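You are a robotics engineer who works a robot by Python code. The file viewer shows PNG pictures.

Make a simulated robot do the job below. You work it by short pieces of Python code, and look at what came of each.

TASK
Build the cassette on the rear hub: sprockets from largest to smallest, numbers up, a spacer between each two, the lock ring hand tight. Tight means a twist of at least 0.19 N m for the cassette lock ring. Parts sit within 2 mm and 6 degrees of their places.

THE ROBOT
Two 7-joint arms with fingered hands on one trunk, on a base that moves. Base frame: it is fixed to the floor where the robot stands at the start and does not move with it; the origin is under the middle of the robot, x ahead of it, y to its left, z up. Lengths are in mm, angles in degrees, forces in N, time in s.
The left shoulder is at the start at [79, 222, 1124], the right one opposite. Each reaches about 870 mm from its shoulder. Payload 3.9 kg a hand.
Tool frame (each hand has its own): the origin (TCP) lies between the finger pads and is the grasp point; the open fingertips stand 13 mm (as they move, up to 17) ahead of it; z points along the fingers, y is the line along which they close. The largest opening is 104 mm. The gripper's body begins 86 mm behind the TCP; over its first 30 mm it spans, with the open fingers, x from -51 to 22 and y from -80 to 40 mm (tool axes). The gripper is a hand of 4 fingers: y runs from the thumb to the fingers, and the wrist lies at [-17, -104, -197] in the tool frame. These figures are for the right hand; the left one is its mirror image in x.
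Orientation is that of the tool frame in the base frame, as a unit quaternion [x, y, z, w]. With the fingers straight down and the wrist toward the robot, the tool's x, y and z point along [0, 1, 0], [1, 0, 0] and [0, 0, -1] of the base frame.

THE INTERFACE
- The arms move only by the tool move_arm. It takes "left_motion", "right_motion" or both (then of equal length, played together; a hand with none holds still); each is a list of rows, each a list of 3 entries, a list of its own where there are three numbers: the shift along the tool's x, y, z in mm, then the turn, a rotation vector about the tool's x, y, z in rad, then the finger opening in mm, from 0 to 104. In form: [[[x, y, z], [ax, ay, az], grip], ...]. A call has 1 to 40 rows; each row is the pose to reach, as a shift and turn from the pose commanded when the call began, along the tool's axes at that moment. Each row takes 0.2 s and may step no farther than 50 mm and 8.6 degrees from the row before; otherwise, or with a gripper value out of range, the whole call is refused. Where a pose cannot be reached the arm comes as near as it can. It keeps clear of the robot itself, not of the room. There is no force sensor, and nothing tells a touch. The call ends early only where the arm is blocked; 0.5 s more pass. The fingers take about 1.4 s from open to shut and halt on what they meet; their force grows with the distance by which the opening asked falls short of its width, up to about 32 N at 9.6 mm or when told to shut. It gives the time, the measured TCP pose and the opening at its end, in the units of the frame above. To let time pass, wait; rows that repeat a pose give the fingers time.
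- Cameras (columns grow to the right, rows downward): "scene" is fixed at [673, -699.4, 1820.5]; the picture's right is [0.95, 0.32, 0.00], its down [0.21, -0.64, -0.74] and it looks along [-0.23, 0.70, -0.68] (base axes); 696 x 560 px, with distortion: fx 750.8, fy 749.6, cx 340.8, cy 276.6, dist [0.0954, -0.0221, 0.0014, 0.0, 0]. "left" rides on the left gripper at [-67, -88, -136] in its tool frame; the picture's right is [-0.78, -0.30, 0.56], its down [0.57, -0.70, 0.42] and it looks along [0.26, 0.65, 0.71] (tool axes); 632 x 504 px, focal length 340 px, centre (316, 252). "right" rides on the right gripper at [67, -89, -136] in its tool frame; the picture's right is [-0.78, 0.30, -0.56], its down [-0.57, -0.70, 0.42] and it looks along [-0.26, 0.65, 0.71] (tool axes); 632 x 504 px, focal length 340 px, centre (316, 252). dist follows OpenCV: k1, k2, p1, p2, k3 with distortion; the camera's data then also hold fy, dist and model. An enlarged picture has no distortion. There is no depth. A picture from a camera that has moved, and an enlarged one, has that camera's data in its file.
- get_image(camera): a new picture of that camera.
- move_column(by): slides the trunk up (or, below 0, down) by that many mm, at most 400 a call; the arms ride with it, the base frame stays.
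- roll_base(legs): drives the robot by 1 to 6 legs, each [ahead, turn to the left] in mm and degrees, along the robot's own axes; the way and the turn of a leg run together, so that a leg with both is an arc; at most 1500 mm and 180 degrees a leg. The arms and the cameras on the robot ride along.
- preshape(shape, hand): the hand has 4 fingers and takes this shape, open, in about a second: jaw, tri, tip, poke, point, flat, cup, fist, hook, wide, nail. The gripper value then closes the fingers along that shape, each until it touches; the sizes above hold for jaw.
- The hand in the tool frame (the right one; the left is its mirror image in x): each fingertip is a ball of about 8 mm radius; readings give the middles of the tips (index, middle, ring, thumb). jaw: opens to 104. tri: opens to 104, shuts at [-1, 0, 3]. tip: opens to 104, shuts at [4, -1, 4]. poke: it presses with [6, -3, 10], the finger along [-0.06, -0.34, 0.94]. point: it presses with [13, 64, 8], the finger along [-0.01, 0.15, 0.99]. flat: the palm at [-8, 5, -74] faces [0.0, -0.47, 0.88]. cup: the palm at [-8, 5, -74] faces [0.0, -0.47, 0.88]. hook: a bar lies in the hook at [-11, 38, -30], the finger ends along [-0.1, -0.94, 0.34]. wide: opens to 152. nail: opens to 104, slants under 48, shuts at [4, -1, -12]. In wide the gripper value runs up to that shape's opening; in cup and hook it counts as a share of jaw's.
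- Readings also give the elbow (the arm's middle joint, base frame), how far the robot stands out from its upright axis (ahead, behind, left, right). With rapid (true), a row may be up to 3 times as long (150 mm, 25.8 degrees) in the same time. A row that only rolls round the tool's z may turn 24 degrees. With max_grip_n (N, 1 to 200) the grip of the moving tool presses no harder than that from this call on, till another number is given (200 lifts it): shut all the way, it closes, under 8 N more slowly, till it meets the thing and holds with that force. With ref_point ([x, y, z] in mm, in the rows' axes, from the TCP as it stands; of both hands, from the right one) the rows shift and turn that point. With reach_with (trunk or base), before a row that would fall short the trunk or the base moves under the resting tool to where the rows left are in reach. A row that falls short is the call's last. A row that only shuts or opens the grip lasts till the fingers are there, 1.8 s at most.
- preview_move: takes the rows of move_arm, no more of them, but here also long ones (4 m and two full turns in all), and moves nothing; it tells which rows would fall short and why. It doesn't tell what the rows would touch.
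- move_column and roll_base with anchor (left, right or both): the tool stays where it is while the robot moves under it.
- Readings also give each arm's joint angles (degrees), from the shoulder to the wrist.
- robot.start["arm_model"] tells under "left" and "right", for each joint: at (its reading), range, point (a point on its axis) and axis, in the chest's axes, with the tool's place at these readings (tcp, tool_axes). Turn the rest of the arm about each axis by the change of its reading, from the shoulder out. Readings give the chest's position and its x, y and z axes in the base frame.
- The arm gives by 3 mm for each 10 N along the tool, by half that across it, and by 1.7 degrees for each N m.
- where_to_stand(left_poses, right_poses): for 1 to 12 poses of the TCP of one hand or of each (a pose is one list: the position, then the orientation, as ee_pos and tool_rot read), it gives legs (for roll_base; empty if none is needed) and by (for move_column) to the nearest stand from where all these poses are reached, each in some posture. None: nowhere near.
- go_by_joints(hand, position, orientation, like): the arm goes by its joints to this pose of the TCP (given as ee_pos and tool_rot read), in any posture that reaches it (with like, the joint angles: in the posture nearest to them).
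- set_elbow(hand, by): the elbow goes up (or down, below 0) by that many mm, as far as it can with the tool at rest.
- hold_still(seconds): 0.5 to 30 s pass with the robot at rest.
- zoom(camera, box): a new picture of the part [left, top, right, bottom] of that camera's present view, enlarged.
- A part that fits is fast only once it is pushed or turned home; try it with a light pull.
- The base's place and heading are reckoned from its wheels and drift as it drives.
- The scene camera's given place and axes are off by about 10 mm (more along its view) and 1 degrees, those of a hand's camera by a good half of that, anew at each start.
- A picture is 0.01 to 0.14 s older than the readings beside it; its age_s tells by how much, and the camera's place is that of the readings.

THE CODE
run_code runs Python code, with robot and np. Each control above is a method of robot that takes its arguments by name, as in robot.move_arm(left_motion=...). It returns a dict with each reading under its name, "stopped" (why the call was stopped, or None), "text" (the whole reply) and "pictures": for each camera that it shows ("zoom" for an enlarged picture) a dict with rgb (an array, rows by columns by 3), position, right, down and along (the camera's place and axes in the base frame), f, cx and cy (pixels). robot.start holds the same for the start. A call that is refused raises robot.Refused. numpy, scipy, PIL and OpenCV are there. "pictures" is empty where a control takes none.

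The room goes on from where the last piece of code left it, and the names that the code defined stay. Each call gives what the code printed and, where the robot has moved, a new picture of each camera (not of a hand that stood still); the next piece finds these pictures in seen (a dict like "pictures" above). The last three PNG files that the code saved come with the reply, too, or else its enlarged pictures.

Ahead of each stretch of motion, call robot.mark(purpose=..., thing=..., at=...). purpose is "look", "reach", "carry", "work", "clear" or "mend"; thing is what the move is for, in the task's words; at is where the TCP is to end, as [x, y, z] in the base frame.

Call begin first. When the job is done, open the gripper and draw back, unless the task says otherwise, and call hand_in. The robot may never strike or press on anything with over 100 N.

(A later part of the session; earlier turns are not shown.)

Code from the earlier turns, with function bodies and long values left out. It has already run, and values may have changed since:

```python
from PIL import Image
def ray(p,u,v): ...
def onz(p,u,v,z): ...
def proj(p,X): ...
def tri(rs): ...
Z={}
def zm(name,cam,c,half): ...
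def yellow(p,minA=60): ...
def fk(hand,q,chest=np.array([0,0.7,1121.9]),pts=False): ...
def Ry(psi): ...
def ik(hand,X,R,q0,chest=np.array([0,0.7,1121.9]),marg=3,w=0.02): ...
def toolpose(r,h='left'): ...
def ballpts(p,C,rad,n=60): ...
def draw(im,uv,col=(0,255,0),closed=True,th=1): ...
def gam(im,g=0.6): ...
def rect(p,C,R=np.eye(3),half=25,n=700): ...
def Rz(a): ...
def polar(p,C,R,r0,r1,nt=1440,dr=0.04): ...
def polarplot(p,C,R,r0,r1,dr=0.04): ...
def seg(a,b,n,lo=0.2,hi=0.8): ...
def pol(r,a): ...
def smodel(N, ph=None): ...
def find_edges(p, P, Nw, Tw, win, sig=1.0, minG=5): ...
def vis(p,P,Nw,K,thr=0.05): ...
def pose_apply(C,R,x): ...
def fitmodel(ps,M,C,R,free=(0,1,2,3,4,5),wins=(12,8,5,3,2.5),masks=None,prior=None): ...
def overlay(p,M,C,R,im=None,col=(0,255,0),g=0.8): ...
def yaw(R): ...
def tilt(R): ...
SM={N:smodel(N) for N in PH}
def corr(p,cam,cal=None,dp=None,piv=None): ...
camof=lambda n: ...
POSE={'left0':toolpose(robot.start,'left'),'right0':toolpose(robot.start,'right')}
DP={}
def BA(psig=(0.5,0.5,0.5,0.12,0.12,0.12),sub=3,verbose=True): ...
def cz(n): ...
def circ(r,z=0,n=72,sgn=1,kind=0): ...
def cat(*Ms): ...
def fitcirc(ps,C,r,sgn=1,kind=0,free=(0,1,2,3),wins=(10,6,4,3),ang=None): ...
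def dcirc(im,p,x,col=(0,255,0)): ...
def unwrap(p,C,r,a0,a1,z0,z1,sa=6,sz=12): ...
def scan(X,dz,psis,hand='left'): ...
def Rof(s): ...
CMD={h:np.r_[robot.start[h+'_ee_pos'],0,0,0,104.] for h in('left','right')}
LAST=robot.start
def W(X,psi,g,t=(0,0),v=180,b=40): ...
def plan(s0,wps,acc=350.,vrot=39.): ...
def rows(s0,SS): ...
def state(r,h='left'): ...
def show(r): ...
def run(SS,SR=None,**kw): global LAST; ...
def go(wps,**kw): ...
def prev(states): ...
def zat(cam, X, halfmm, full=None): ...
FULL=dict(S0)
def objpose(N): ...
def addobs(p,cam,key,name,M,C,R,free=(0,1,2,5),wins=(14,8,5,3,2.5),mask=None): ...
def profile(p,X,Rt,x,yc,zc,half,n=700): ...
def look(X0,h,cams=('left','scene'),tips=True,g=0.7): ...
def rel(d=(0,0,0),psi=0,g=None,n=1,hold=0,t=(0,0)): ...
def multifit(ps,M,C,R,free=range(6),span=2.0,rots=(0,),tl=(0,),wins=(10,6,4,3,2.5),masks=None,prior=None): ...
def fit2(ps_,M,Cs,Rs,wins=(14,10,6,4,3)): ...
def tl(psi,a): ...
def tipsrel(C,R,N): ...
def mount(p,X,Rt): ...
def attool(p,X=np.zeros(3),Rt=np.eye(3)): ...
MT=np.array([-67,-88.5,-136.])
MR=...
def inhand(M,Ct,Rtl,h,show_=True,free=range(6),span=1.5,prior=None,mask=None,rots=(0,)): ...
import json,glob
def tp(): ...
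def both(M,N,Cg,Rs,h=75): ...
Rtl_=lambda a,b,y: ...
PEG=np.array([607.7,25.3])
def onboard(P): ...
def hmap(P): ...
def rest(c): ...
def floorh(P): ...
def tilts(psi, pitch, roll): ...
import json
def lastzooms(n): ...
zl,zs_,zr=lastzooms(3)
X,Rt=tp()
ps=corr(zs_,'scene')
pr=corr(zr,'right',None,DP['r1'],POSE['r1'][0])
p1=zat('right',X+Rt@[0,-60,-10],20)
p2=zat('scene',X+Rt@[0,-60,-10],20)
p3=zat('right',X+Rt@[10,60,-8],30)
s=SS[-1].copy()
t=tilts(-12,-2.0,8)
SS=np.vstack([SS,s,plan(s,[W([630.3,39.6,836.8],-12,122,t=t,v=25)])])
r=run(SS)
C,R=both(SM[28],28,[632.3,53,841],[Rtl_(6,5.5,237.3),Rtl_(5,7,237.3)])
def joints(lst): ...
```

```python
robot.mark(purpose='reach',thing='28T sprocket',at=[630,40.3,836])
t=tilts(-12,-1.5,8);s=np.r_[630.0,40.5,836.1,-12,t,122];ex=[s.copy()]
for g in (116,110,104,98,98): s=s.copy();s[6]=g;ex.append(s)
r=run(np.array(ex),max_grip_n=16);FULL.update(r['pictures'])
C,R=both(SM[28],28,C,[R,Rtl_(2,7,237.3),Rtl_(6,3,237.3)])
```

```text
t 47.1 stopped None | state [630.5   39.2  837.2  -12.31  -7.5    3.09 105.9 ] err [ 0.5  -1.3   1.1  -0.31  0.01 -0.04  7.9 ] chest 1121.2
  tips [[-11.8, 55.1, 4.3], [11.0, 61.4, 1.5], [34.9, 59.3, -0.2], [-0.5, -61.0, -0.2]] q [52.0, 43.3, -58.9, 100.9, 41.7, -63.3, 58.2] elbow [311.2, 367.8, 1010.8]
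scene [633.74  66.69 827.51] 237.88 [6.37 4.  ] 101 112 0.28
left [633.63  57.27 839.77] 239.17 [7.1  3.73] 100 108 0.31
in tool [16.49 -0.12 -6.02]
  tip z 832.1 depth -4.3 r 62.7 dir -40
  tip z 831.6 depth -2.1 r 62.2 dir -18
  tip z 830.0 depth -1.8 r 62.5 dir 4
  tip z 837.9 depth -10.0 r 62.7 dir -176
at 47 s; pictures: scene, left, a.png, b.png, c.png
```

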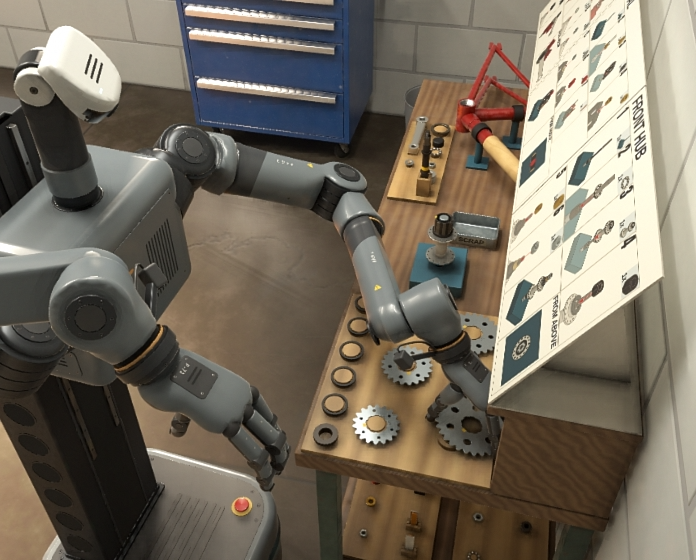

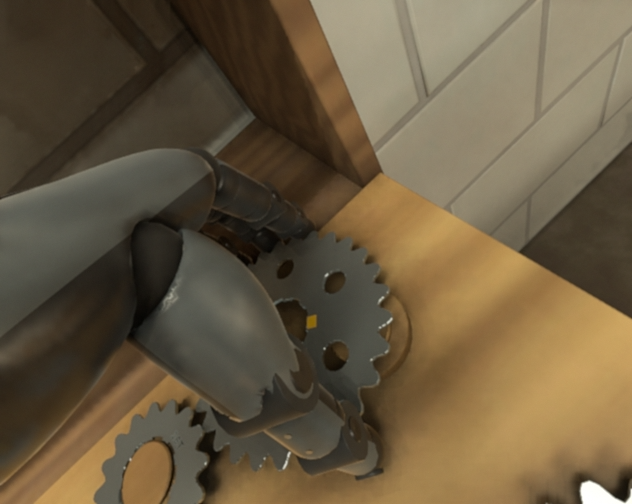

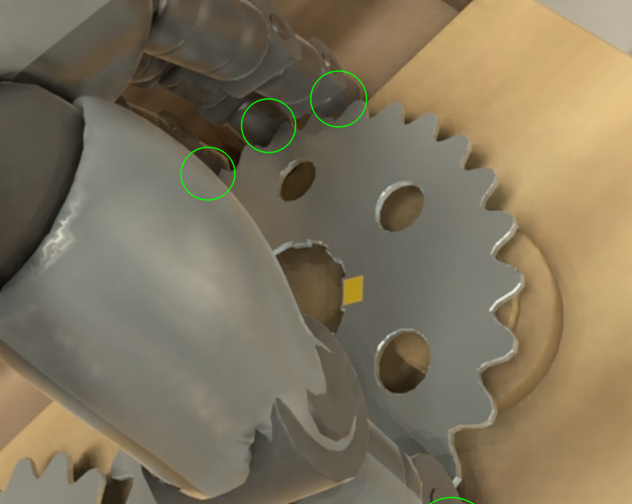

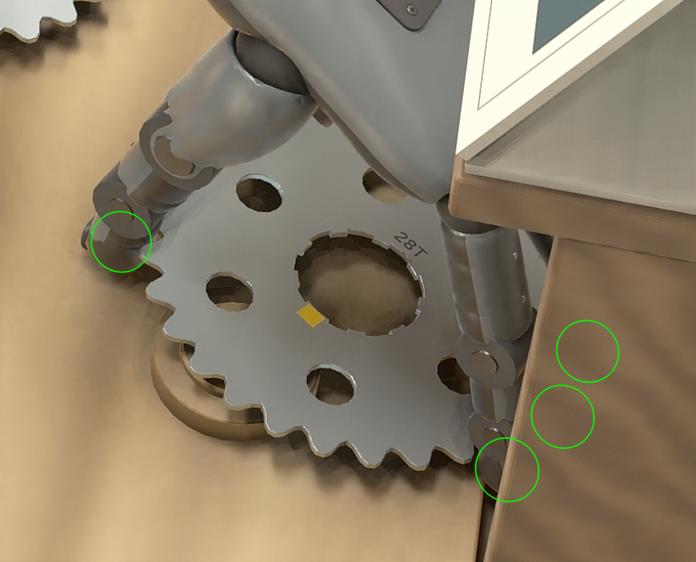

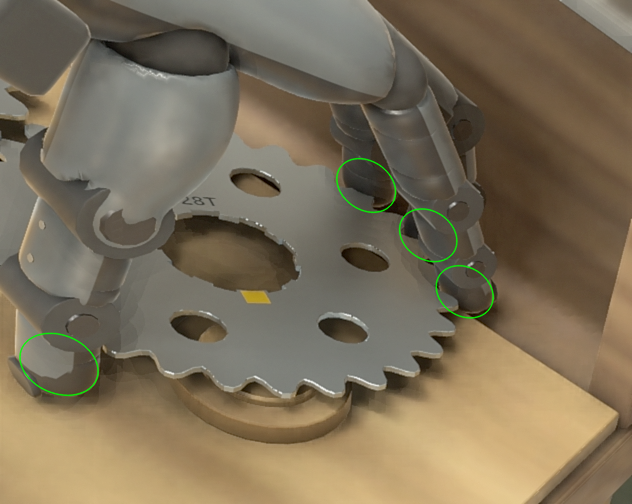

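```python
joints([('IP',(121,209),(83,325)),('MP',(176,155),(128,226)),('iDIP',(493,434),(479,267)),('iPIP',(484,362),(458,211))])
zl0=lastzooms(3)
r=robot.hold_still(seconds=1.5);LAST=r;show(r)
C2,R2=both(SM[28],28,C,[R])
zl1=lastzooms(3)
for a,b,f in zip(zl0,zl1,'abc'):
    pass
```

```text
IP [-12.47 -59.05 -23.45] [0.1 0.1]
MP [-16.53 -46.68 -54.09] [0.2 0.2]
iDIP [-22.94  51.46 -16.44] [0.2 0.2]
iPIP [-22.27  44.17 -38.47] [0. 0.]
t 48.6 stopped None | state [630.8   38.9  837.5  -12.37  -7.51   2.93 105.3 ] err [ 0.8  -1.6   1.4  -0.37  0.   -0.2   7.3 ] chest 1121.2
  tips [[-12.6, 55.3, 4.9], [10.7, 62.8, 3.0], [34.9, 59.3, -0.2], [-0.5, -61.0, -0.2]] q [52.0, 43.2, -58.9, 100.9, 41.7, -63.4, 58.2] elbow [311.2, 367.8, 1010.8]
scene [633.67  80.48 810.  ] 236.56 [5.1  3.46] 91 113 0.64
left [633.68  58.33 839.54] 239.66 [8.16 3.01] 99 106 0.29
in tool [17.55 -0.3  -5.93]
  tip z 831.8 depth -3.2 r 64.1 dir -42
  tip z 830.3 depth -1.8 r 64.1 dir -20
  tip z 830.2 depth -0.3 r 62.3 dir 3
  tip z 837.7 depth -11.1 r 62.6 dir -175
at 49 s; pictures: scene, a.png, b.png, c.png
```

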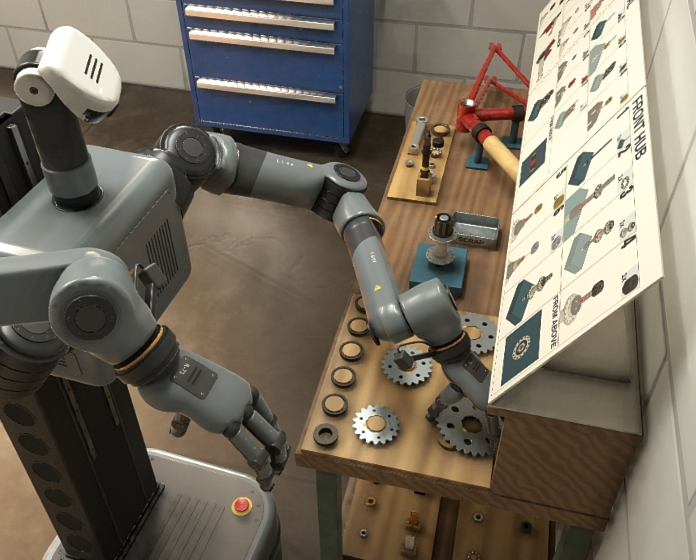

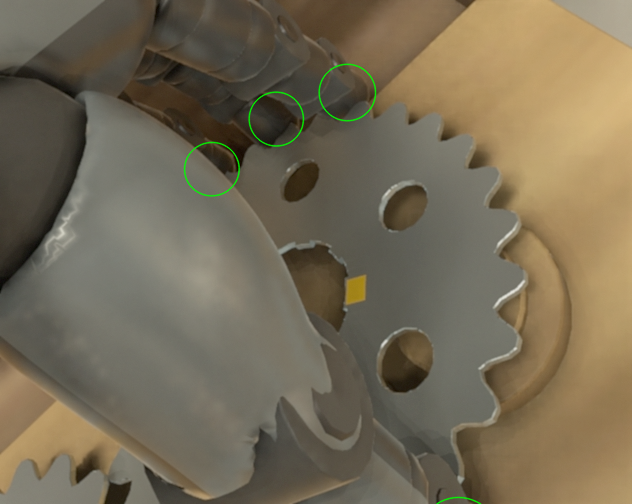

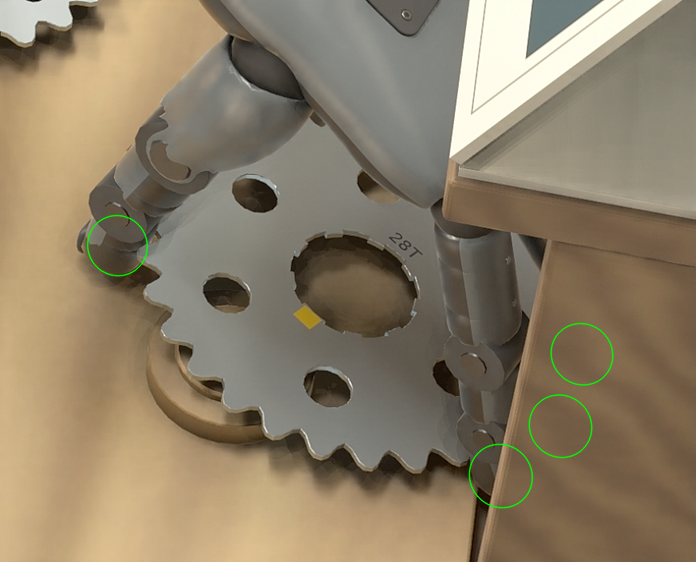

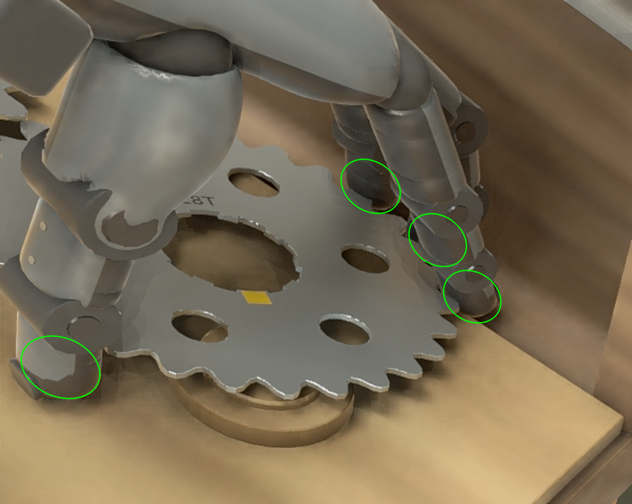

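```python
zl,zs_,zr=lastzooms(3);X,Rt=tp()
pr=corr(zr,'right',None,DP['r1'],POSE['r1'][0])
def onx(p,uv,x):
    o,d=ray(p,*uv);o=Rt.T@(o-X);d=Rt.T@d;return o+d*(x-o[0])/d[0]
print('mPIP',onx(pr,(465,131),1),'iPIP',onx(pr,(458,214),-22),'iDIP',onx(pr,(477,270),-22.5))
p3=zat('right',X+Rt@[10,60,-12],25);Image.fromarray(gam(p3['rgb'],0.5)).save('a.png');Z['r_f']=p3
p4=zat('scene',np.array([600,-50,825.]),90);Image.fromarray(gam(p4['rgb'],0.8)).save('b.png');Z['sc_edge']=p4
p5=zat('right',np.array([600,-50,825.]),110);Image.fromarray(gam(p5['rgb'],0.7)).save('c.png');Z['r_edge']=p5
```

```text
mPIP [  1.    65.81 -44.63] iPIP [-22.    43.37 -38.05] iDIP [-22.5   50.03 -15.96]
at 49 s; pictures: a.png, b.png, c.png
```

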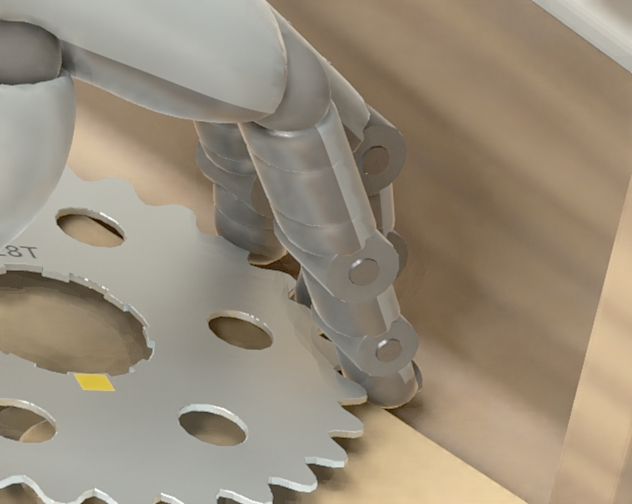

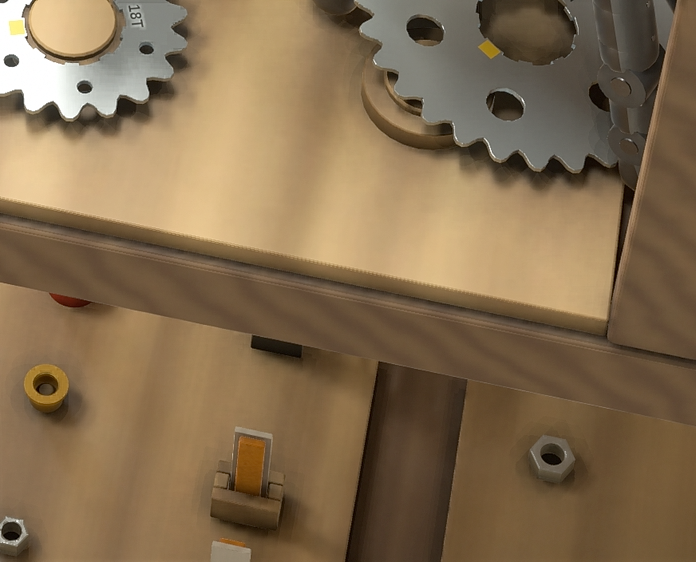

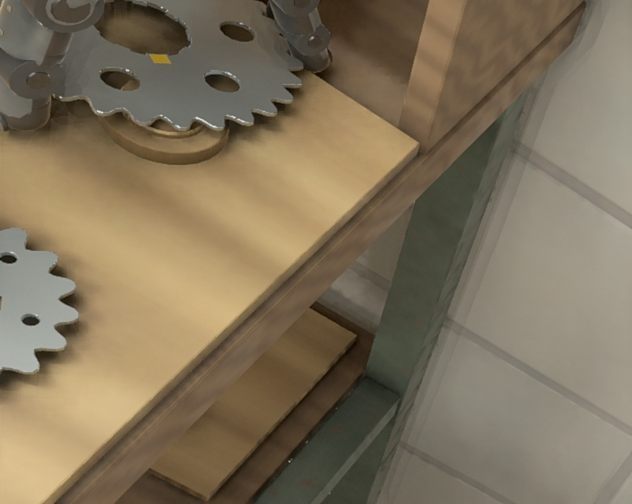

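```python
pe=corr(Z['r_edge'],'right',None,DP['r1'],POSE['r1'][0]);se=corr(Z['sc_edge'],'scene')
print('panel',onz(pe,399,136,822.6),onz(pe,431,151,822.6),onz(se,612,341,822.6),'board',onz(pe,418,144,830.7),onz(pe,45,500,830.7),onz(se,606,319,830.7),'bench',onz(se,100,240,822.6),onz(se,600,343,822.6))
robot.mark(purpose='mend',thing='28T sprocket',at=[660,60,880])
s=CMD['left'].copy();s[6]=122;s[2]+=1
SS=np.vstack([s,s,plan(s,[W([631,41,862],-8,122,t=tilts(-8,1,4),v=60,b=8),W([668,62,882],15,122,t=tilts(15,12,0),v=70)])])
r=run(SS);FULL.update(r['pictures'])
L=look([633,55,841],75,('left','scene','right'));X,Rt=tp()
C,R=fit2([corr(L['scene'],'scene'),corr(L['right'],'right',None,DP['r1'],POSE['r1'][0])],SM[28],[[633.6,57.5,840.5],[635,58,841]],[Rtl_(5,6,239.6),Rtl_(4,7,239.6)])
```

```text
panel [683.32 -30.31 822.6 ] [687.42 -44.51 822.6 ] [683.26 -43.07 822.6 ] board [679.51 -41.46 830.7 ] [451.97 -58.71 830.7 ] [680.03 -41.1  830.7 ] bench [518.22 -56.91 822.6 ] [679.77 -44.95 822.6 ]
t 50.8 stopped None | state [668.3   61.2  880.5   15.06   2.93 -11.65 117.3 ] err [ 0.3  -0.8  -1.5   0.06 -0.17 -0.06 -4.7 ] chest 1122.2
  tips [[-13.2, 65.4, -0.5], [10.6, 69.1, -1.7], [35.9, 68.4, -4.5], [0.1, -68.9, -3.3]] q [56.8, 36.3, -63.3, 97.2, 17.9, -84.3, 84.7] elbow [330.8, 330.1, 1016.0]
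[638.2   59.21 840.63] 239.51 [11.43  0.64] 243 270 0.34
at 51 s; pictures: scene, left, a.png, b.png, c.png
```

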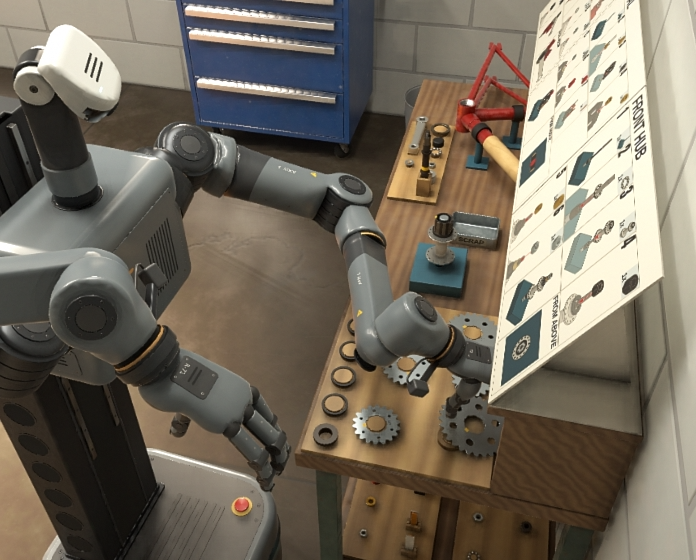

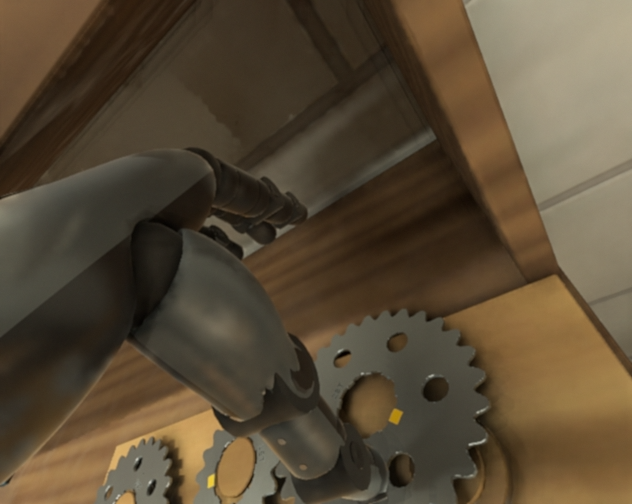

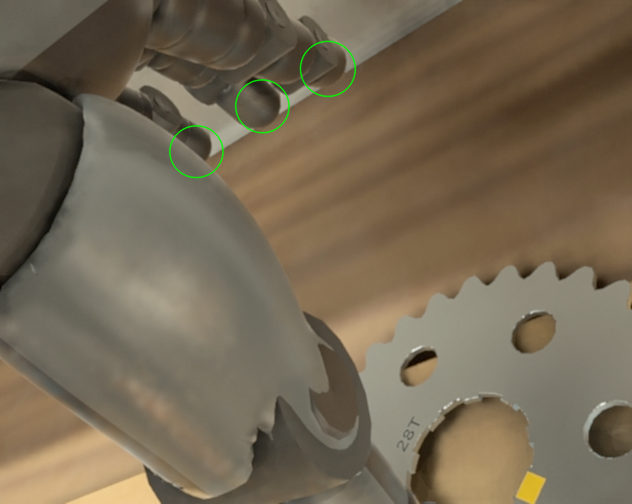

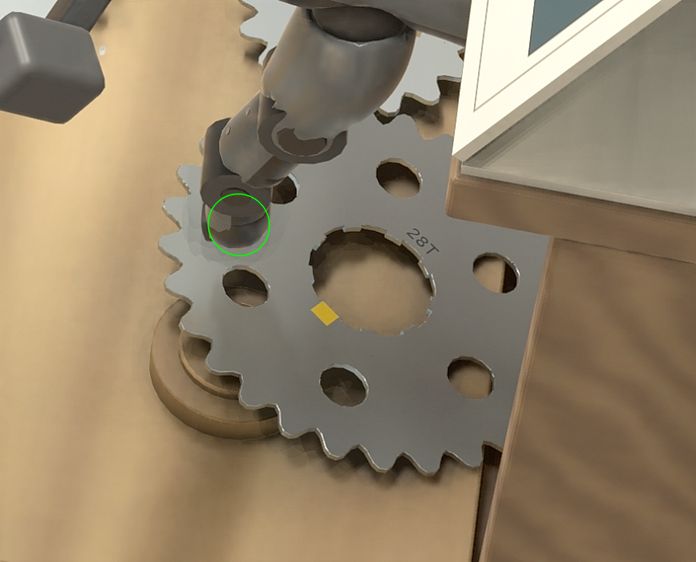

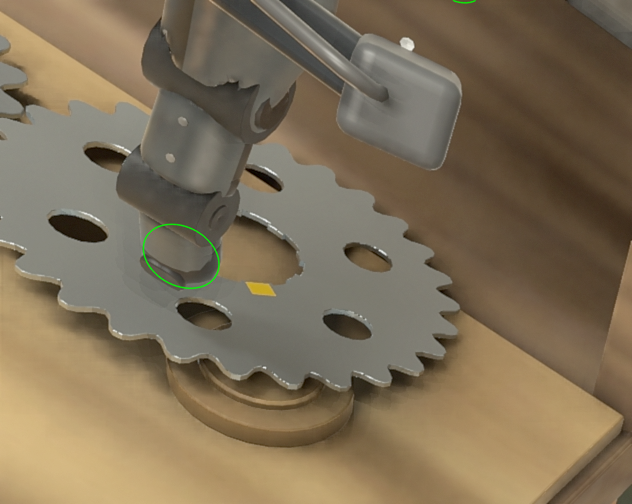

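```python
print('back edge',onz(corr(attool(FULL['left'],X,Rt),'left'),370,172,822.6))
t=tilts(20,12,0);Rr=Rof(np.r_[0,0,0,20,t]);th=Rr@np.array([0,-53.5,3.0]);print(th)
T_=lambda x,y,z: np.array([x,y,z])-th
CMD['left'][6]=90
wp=[W(T_(637,58,860),20,90,t=t,v=60,b=6),W(T_(638,57,839.8),20,90,t=t,v=35)]
SS=plan(CMD['left'],wp)
SS2=plan(SS[-1],[W(T_(645,25,839.8),20,90,t=t,v=45,b=14),W(T_(635,-3,839.8),20,90,t=t,v=45,b=12),W(T_(612,-14,839.8),20,90,t=t,v=45,b=12),W(T_(587.5,-9,839.8),20,90,t=t,v=40)])
c=np.array([638.2,59.2]);P=np.vstack([SS[-1:],SS2])[:,:2]+th[:2];tr=[]
for a,b in zip(P[:-1],P[1:]):
    for f in np.linspace(0,1,20):
        q=a+(b-a)*f;d=np.linalg.norm(q-c)
        if d>8.7:c=c+(q-c)*(1-8.7/d)
    tr.append([*c,np.linalg.norm(c-PEG),np.linalg.norm(q-PEG),np.linalg.norm(c-[683.3,-30.3])])
print(np.round(tr,0))
robot.mark(purpose='mend',thing='28T sprocket',at=T_(638,57,839.8).tolist())
r=run(SS);FULL.update(r['pictures'])
L=look([638,58,841],75,('left','scene','right'))
```

```text
back edge [854.06  46.93 822.6 ]
[-48.59 -17.68 -14.06]
[[638.  59.  46.  41. 100.]
 [639.  52.  41.  38.  93.]
 [641.  43.  38.  36.  85.]
 [642.  35.  36.  35.  77.]
 [642.  27.  35.  35.  70.]
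 [641.  18.  34.  35.  64.]
 [639.  10.  35.  37.  60.]
 [635.   3.  35.  37.  59.]
 [630.  -3.  36.  37.  60.]
 [623.  -7.  36.  38.  64.]
 [616. -10.  36.  38.  70.]
 [609. -11.  36.  38.  77.]
 [602. -11.  37.  38.  84.]
 [596. -10.  37.  40.  89.]]
t 52.4 stopped None | state [687.8   75.1  854.8   20.09   3.89 -11.26  88.3 ] err [ 1.21  0.42  0.94  0.09 -0.21  0.01 -1.7 ] chest 1122.2
  tips [[-11.7, 52.3, 3.9], [11.2, 52.1, 3.7], [33.6, 52.7, -0.2], [0.5, -52.5, 2.8]] q [56.3, 33.3, -64.3, 89.7, 15.9, -82.9, 87.4] elbow [329.4, 318.4, 1004.1]
at 52 s; pictures: scene, left, a.png, b.png, c.png
```

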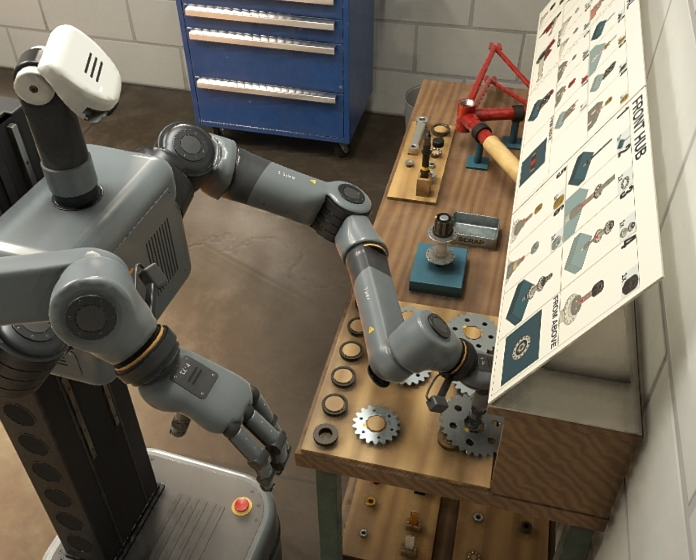

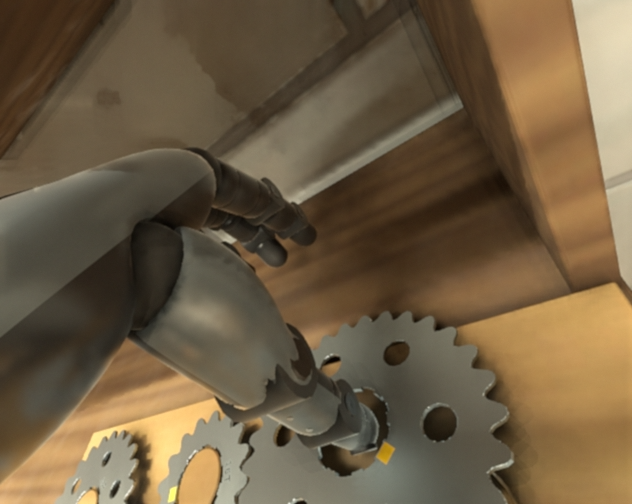

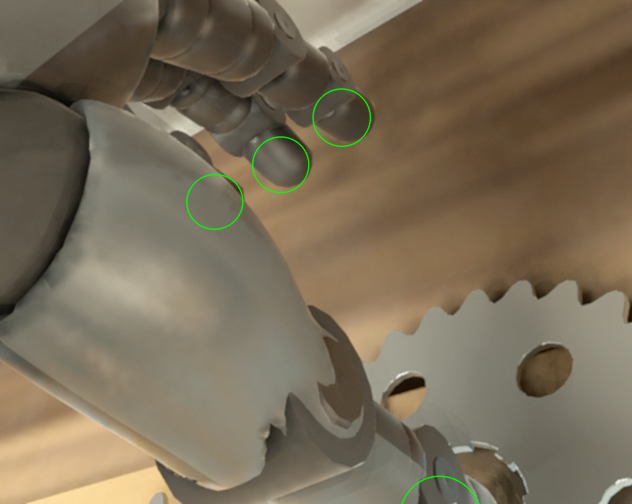

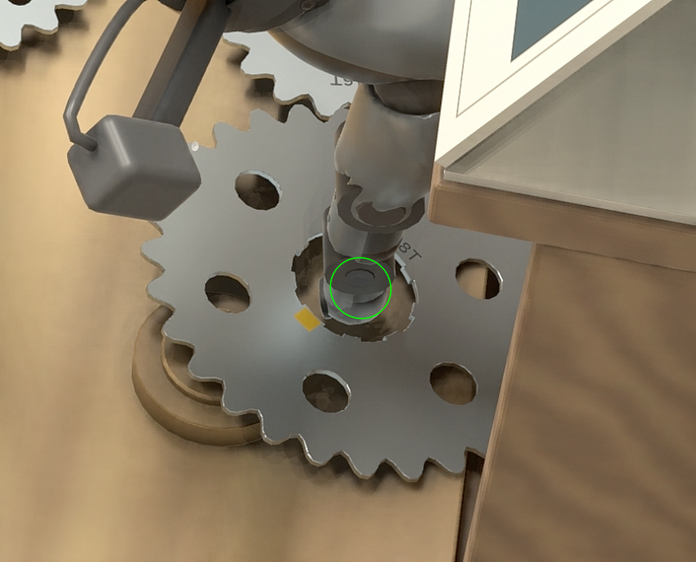

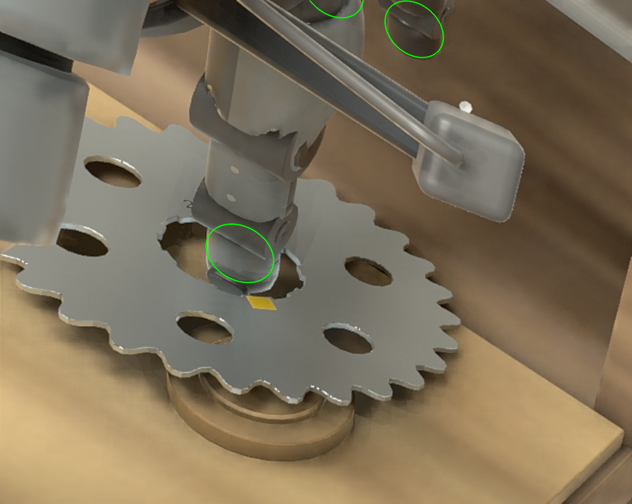

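```python
robot.mark(purpose='mend',thing='28T sprocket',at=T_(587.5,-9,839).tolist())
SS2[:,2]-=0.8;SS2[:,0]-=0.8
r=run(SS2);FULL.update(r['pictures'])
L=look([596,-9,841],75,('left','scene','right'));X,Rt=tp()
def cr(p): return corr(p,'right',None,DP['r1'],POSE['r1'][0])
```

```text
t 55.5 stopped None | state [636.3    8.9  851.7   20.09   3.89 -11.26  88.1 ] err [ 1.01  0.22 -1.36  0.09 -0.21  0.01 -1.9 ] chest 1122.4
  tips [[-11.7, 52.3, 3.9], [11.1, 52.8, 4.3], [33.6, 52.7, -0.2], [0.8, -53.6, 3.2]] q [56.9, 26.9, -67.5, 94.0, 13.4, -92.2, 93.1] elbow [336.6, 284.0, 995.7]
at 56 s; pictures: scene, left, a.png, b.png, c.png
```

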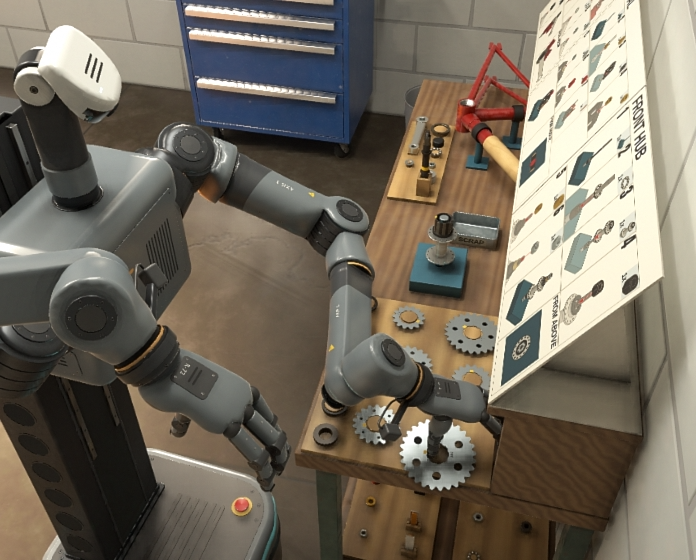

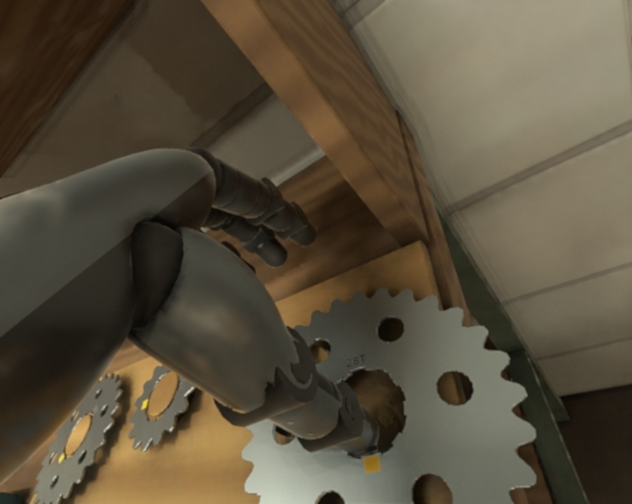

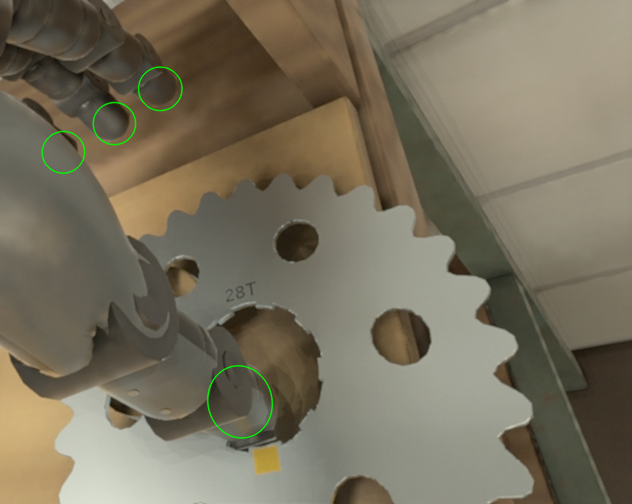

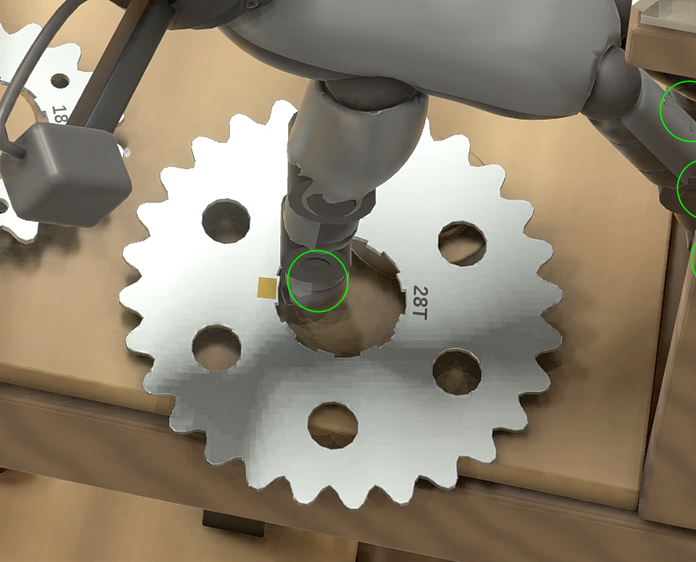

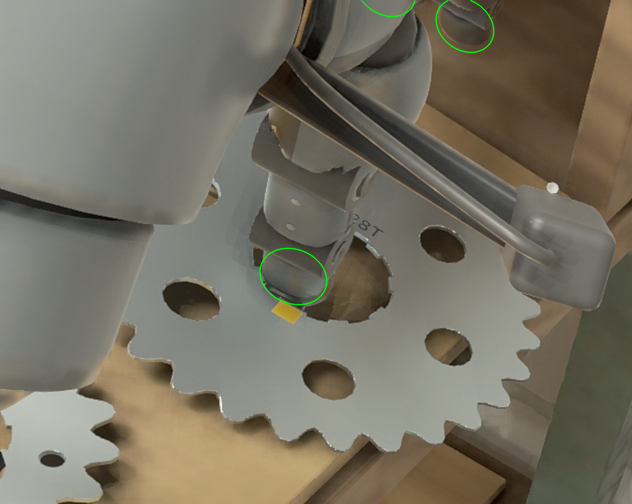

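```python
ps=corr(L['scene'],'scene');pr=cr(L['right']);pl=corr(attool(L['left'],X,Rt),'left')
C,e=tri([ray(ps,341,296),ray(pr,334,277)]);Y,e2=tri([ray(ps,267,287),ray(pr,287,311)]);a=np.degrees(np.arctan2(*(Y-C)[1::-1]));print(C,e,a)
C,R=fit2([ps,pr],SM[28],[C],[Rtl_(1,-11,a),Rtl_(1,-11,a+3),Rtl_(1,-11,a-3)]);fit2([pl],SM[28],[C],[R])
for psi in(-70,-80,-90):
    print(psi,[(int(a),(C+R@Rz(-yaw(R))@np.r_[pol(55.5,psi+a),0])[2].round(1),(C[:2]+pol(63,psi+a)).round(0).tolist()) for a in(-17,5,27,185)])
# wrist and shelf
def armcheck(s):
    Rr=Rof(s);w=s[:3]+Rr@[17,-104,-197];f=s[:3]+Rr@[17,-84,-170];cam=s[:3]+Rr@MT
    edge=lambda y:652.5-0.083*y
    print('wrist',w.round(0),'gap',round(edge(w[1])-w[0]),'flange',f.round(0),'gap',round(edge(f[1])-f[0]),'cam',cam.round(0))
for psi in(-70,-80): armcheck(np.r_[C[0]-6,C[1],832,psi,tilts(psi,-8,0),120])
```

```text
[594.48 -13.98 839.89] [1.1235414671823811, 1.1235414671823605] -175.59032487139632
[594.32 -11.86 839.3 ] 190.31 [  0.82 -10.33] 299 328 0.35
[593.64 -13.49 839.74] 190.3 [  0.92 -10.21] 165 171 0.24
-70 [(-17, np.float64(829.3), [598.0, -75.0]), (5, np.float64(829.9), [621.0, -69.0]), (27, np.float64(831.9), [640.0, -55.0]), (185, np.float64(848.7), [568.0, 45.0])]
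-80 [(-17, np.float64(829.5), [587.0, -74.0]), (5, np.float64(829.4), [611.0, -73.0]), (27, np.float64(830.8), [632.0, -62.0]), (185, np.float64(849.2), [578.0, 49.0])]
-90 [(-17, np.float64(830.0), [576.0, -72.0]), (5, np.float64(829.3), [600.0, -75.0]), (27, np.float64(830.0), [623.0, -68.0]), (185, np.float64(849.3), [589.0, 51.0])]
wrist [ 578.   65. 1042.] gap 69 flange [ 584.   50. 1012.] gap 64 cam [502.  30. 979.]
wrist [ 592.   66. 1042.] gap 55 flange [ 595.   50. 1012.] gap 54 cam [510.  44. 979.]
at 56 s; pictures: none, as the robot has not moved
```

```python
robot.mark(purpose='reach',thing='28T sprocket',at=[588,-12.5,830.7])
tg=tilts(-78,-7.5,2)
SS=plan(CMD['left'],[W([635,8.5,874],20,90,t=tilts(20,12,0),v=70,b=10),W([585,-4,876],-5,90,t=(2,-3),v=110,b=25),W([587,-12.5,866],-78,90,t=tg,v=110,b=12),W([588,-12.5,830.7],-78,90,t=tg,v=55)])
k=np.argmax(SS[:,3]<-45);SS[k:,6]=108;SS[k+1:,6]=126
print(len(SS));print(robot.preview_move(left_motion=rows(CMD['left'],SS))['text'][:200])
r=run(SS);FULL.update(r['pictures'])
C,R=both(SM[28],28,[594.2,-12.5,839.5],[R])
```

```text
18
every row is in reach
left fingertips at the last pose, as now bent (base frame): [[587.0, -65.0, 820.0], [610.0, -61.0, 819.0], [632.0, -57.0, 822.0], [577.0, 40.0, 834.0]]
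t 59.6 stopped None | state [588.7  -11.9  830.6  -77.94   7.11   3.63 119.4 ] err [ 0.7   0.6  -0.1   0.06  0.19  0.12 -6.6 ] chest 1120.9
  tips [[-12.9, 68.9, -1.8], [11.0, 70.3, -1.8], [36.0, 71.2, -5.8], [0.4, -69.9, -4.1]] q [63.7, 36.1, -60.8, 87.8, 83.4, -65.2, -19.7] elbow [348.9, 319.8, 1047.2]
scene [594.29 -12.75 840.59] 189.94 [  0.83 -10.57] 91 109 0.21
left [594.01 -11.41 839.84] 190.05 [  1.08 -10.64] 127 134 0.2
in tool [ 5.77 -1.04 -9.29]
  tip z 823.7 depth -2.8 r 72.7 dir -93
  tip z 822.7 depth -4.1 r 71.8 dir -74
  tip z 825.6 depth -1.4 r 78.4 dir -55
  tip z 844.1 depth -8.5 r 68.7 dir 107
at 62 s; pictures: scene, left, a.png, b.png, c.png
```

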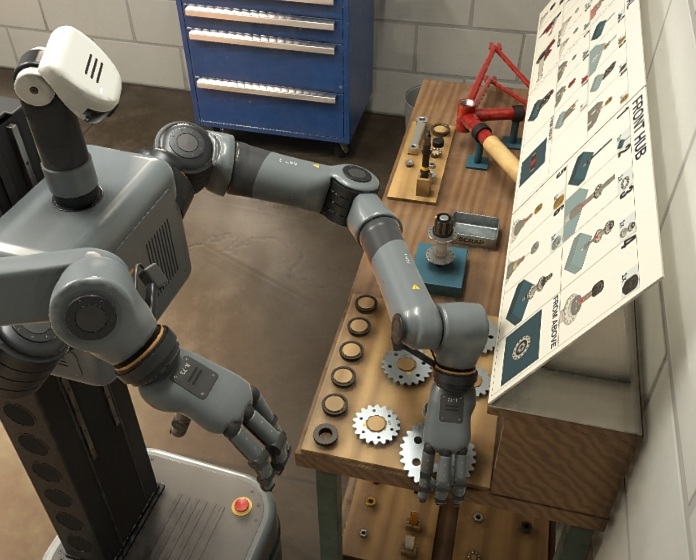

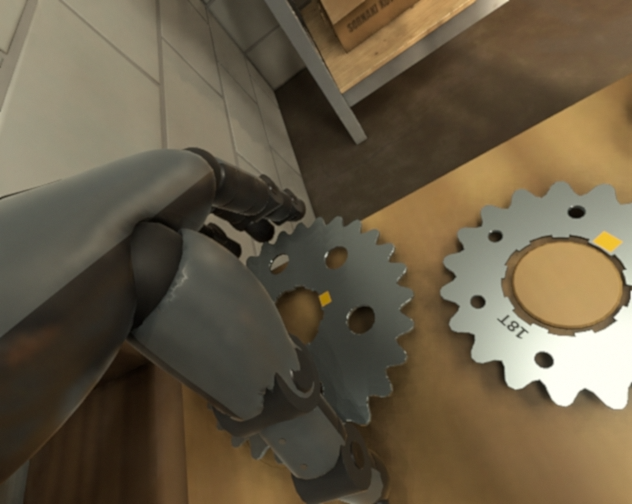

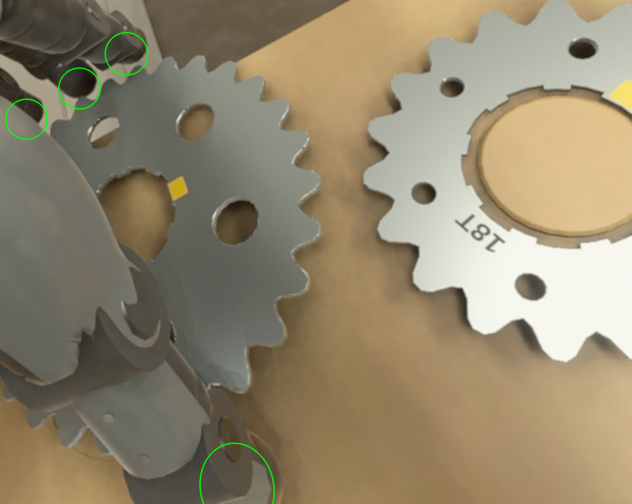

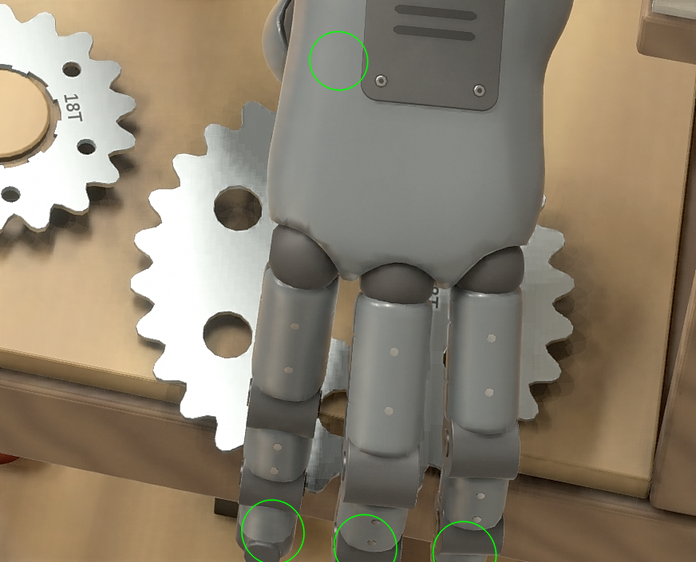

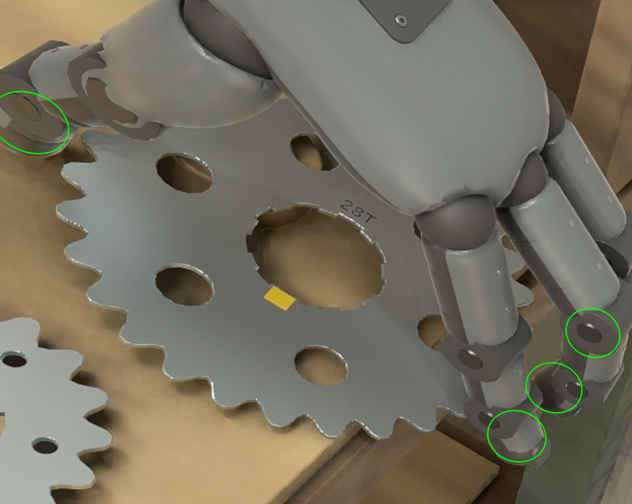

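```python
robot.mark(purpose='reach',thing='28T sprocket',at=[587.7,-11.8,829.3])
s=np.r_[587.7,-11.8,829.3,-78,tilts(-78,-8.6,2),126];s2=s.copy();s2[6]=92
r=run(np.array([s,s,s2]),max_grip_n=200);FULL.update(r['pictures'])
L=look(C,75,('left','right'));X,Rt=tp()
def fitleft(M,p,C,R,Rs=None):
    X,Rt=tp();pl=corr(attool(p,X,Rt),'left');C,R=fit2([pl],M,[np.array(C)+d for d in [(0,0,0),(0,0,2),(0,0,-2)]],Rs or [R]);print('in tool',Rt.T@(C-X),'rel tilt',np.degrees((Rt.T@R[:,2])[:2]))
    print('  depth/r',[(round(float(q[2]),1),round(float(np.hypot(*q[:2])),1)) for q in [R.T@(X+Rt@t-C) for t in LAST['left_fingertips']]]);return C,R
C,R=fitleft(SM[28],L['left'],C,R,[R,Rtl_(1,-13,190),Rtl_(4,-11,190),Rtl_(-3,-11,190)])
```

```text
t 64.3 stopped None | state [589.   -12.5  833.5  -77.96   7.67   3.81  96.5 ] err [ 1.3  -0.7   4.2   0.04 -0.33  0.06  4.5 ] chest 1122.0
  tips [[-12.1, 58.9, 2.0], [10.9, 56.9, 3.9], [33.8, 55.7, 0.6], [-0.3, -62.8, -0.7]] q [64.0, 35.8, -61.0, 87.6, 83.4, -65.7, -19.3] elbow [346.9, 317.8, 1047.3]
[596.77 -10.71 838.78] 187.45 [-3.83 -6.89] 118 128 0.28
in tool [ 8.74 -0.54 -9.83] rel tilt [-7.29 -2.31]
  depth/r [(-11.5, 63.1), (-16.2, 56.8), (-15.8, 60.4), (-5.4, 63.3)]
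at 64 s; pictures: scene, left, a.png, b.png
```

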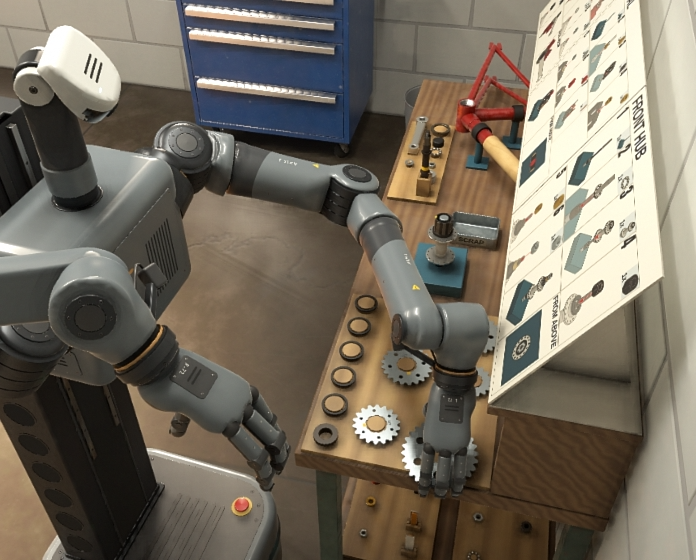

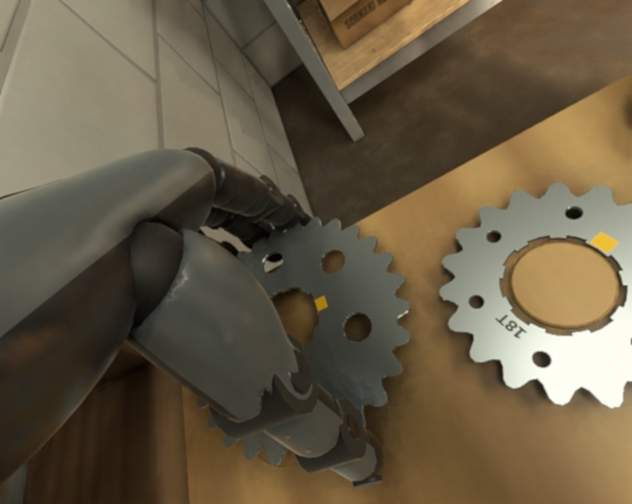

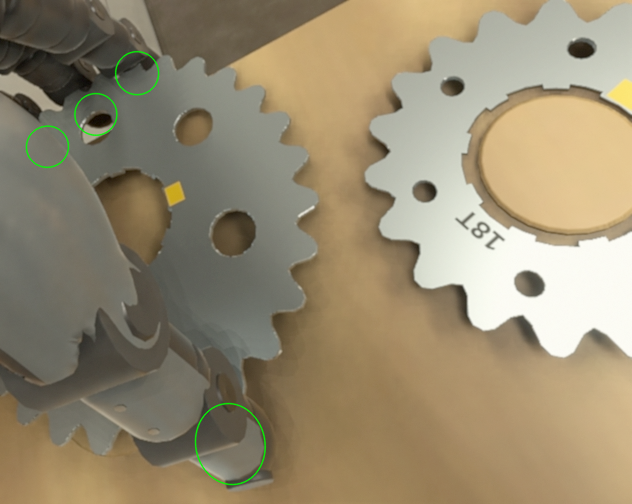

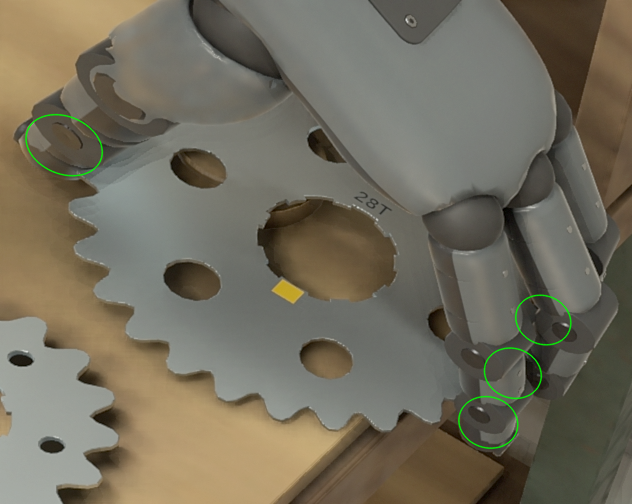

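```python
p18=zat('left',objpose(18)[0],45)
def handoff(p,N):
    X,Rt=tp();c0,r0=objpose(N);c,r_,i=multifit([corr(attool(p,X,Rt),'left')],SM[N],c0,r0,span=3);print('seen',c,yaw(r_),tilt(r_),i['inl'],i['n'],'hand offset',c0-c);return c0-c
d=handoff(p18,18)
fs=sorted(glob.glob('pics/*_left.json'))[-2];j=json.load(open(fs));j={k:(np.array(v,float) if isinstance(v,list) else v) for k,v in j.items()};j['rgb']=np.array(Image.open(fs[:-4]+'png').convert('RGB'))
c0,r0=objpose(18)
for f in sorted(glob.glob('pics/*_left.json'))[-3:]:
    j=json.load(open(f));Rc=np.c_[j['right'],j['down'],j['along']];print(f,np.array(j['position'])-Rc@MR.T@MT)
pr=cr(L['right']);X=CMD['left'][:3]+[0,0,3]
print('IP',onx(pr,(68,134),-12),'MP',onx(pr,(116,92),-17),'iDIP',onx(pr,(481,412),-22.5),'iPIP',onx(pr,(470,357),-22))
p3=zat('right',X+Rt@[0,-60,-12],25);Image.fromarray(gam(p3['rgb'],0.6)).save('a.png')
p3=zat('right',X+Rt@[10,60,-12],25);Image.fromarray(gam(p3['rgb'],0.6)).save('b.png')
```

```text
seen [489.02  11.61 839.11] 204.3111501412182 [-0.04 -0.15] 70 70 hand offset [ 0.68 -0.86  1.84]
pics/205_left.json [635.03   8.69 853.43]
pics/211_left.json [588.   -14.03 830.81]
pics/215_left.json [587.16 -13.49 833.02]
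IP [-12.   -56.96 -24.88] MP [-17.   -47.11 -56.82] iDIP [-22.5   56.71 -18.71] iPIP [-22.    47.41 -39.29]
at 64 s; pictures: a.png, b.png
```

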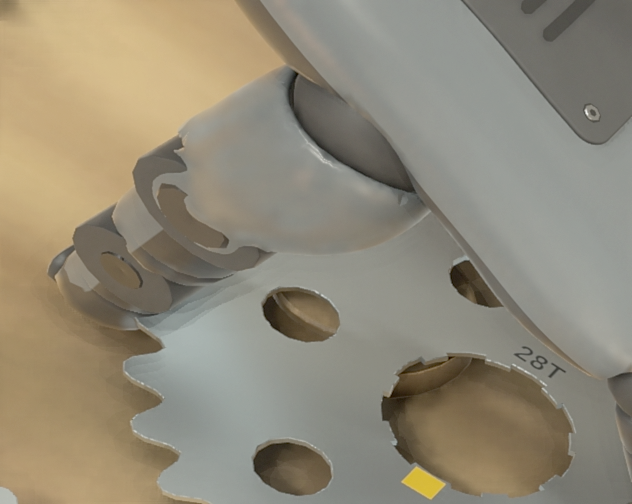

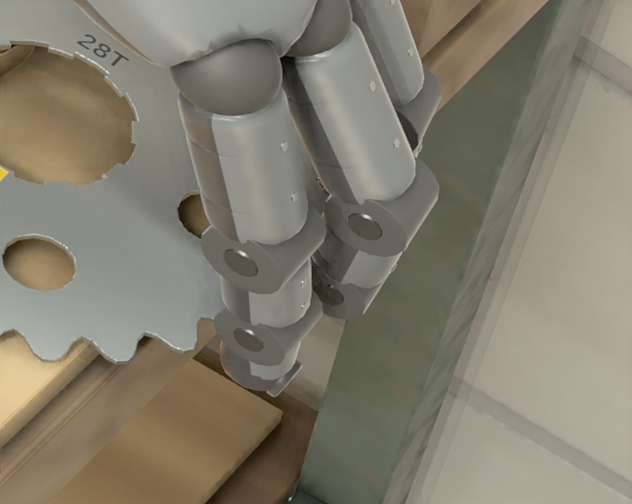

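```python
robot.mark(purpose='mend',thing='28T sprocket',at=[589,-11,831])
s=CMD['left'].copy();s[6]=126
s2=np.r_[589.5,-11.3,831.0,-78,tilts(-78,-6.8,2),126]
r=run(np.array([s,s2]));FULL.update(r['pictures'])
L=look(C,75,('left','right'));X,Rt=tp()
C,R=fitleft(SM[28],L['left'],[596.5,-11,839.7],R,[Rtl_(1,-10.5,187.5),Rtl_(1,-10.5,190),Rtl_(-2,-9,187.5)])
d=handoff(zat('left',objpose(18)[0],45),18)
```

```text
t 66.2 stopped None | state [589.5  -10.9  829.9  -77.92   6.12   3.18 126.7 ] err [ 0.    0.4  -1.1   0.08 -0.12 -0.19  0.7 ] chest 1121.2
  tips [[-12.9, 69.5, -3.5], [10.1, 69.5, -3.0], [36.2, 71.9, -5.4], [0.3, -71.1, -4.3]] q [63.0, 36.5, -60.4, 88.1, 83.6, -64.4, -20.3] elbow [346.6, 323.4, 1045.2]
[596.51 -11.59 840.77] 187.75 [  0.83 -10.59] 124 128 0.22
in tool [  6.47   0.6  -10.12] rel tilt [-3.23  3.94]
  depth/r [(-0.8, 71.9), (-2.6, 69.3), (-1.5, 77.4), (-10.4, 71.5)]
seen [488.36  10.98 841.82] 204.26528213521684 [-0.18 -0.19] 62 62 hand offset [ 1.34 -0.24 -0.87]
at 66 s; pictures: scene, left, a.png, b.png
```

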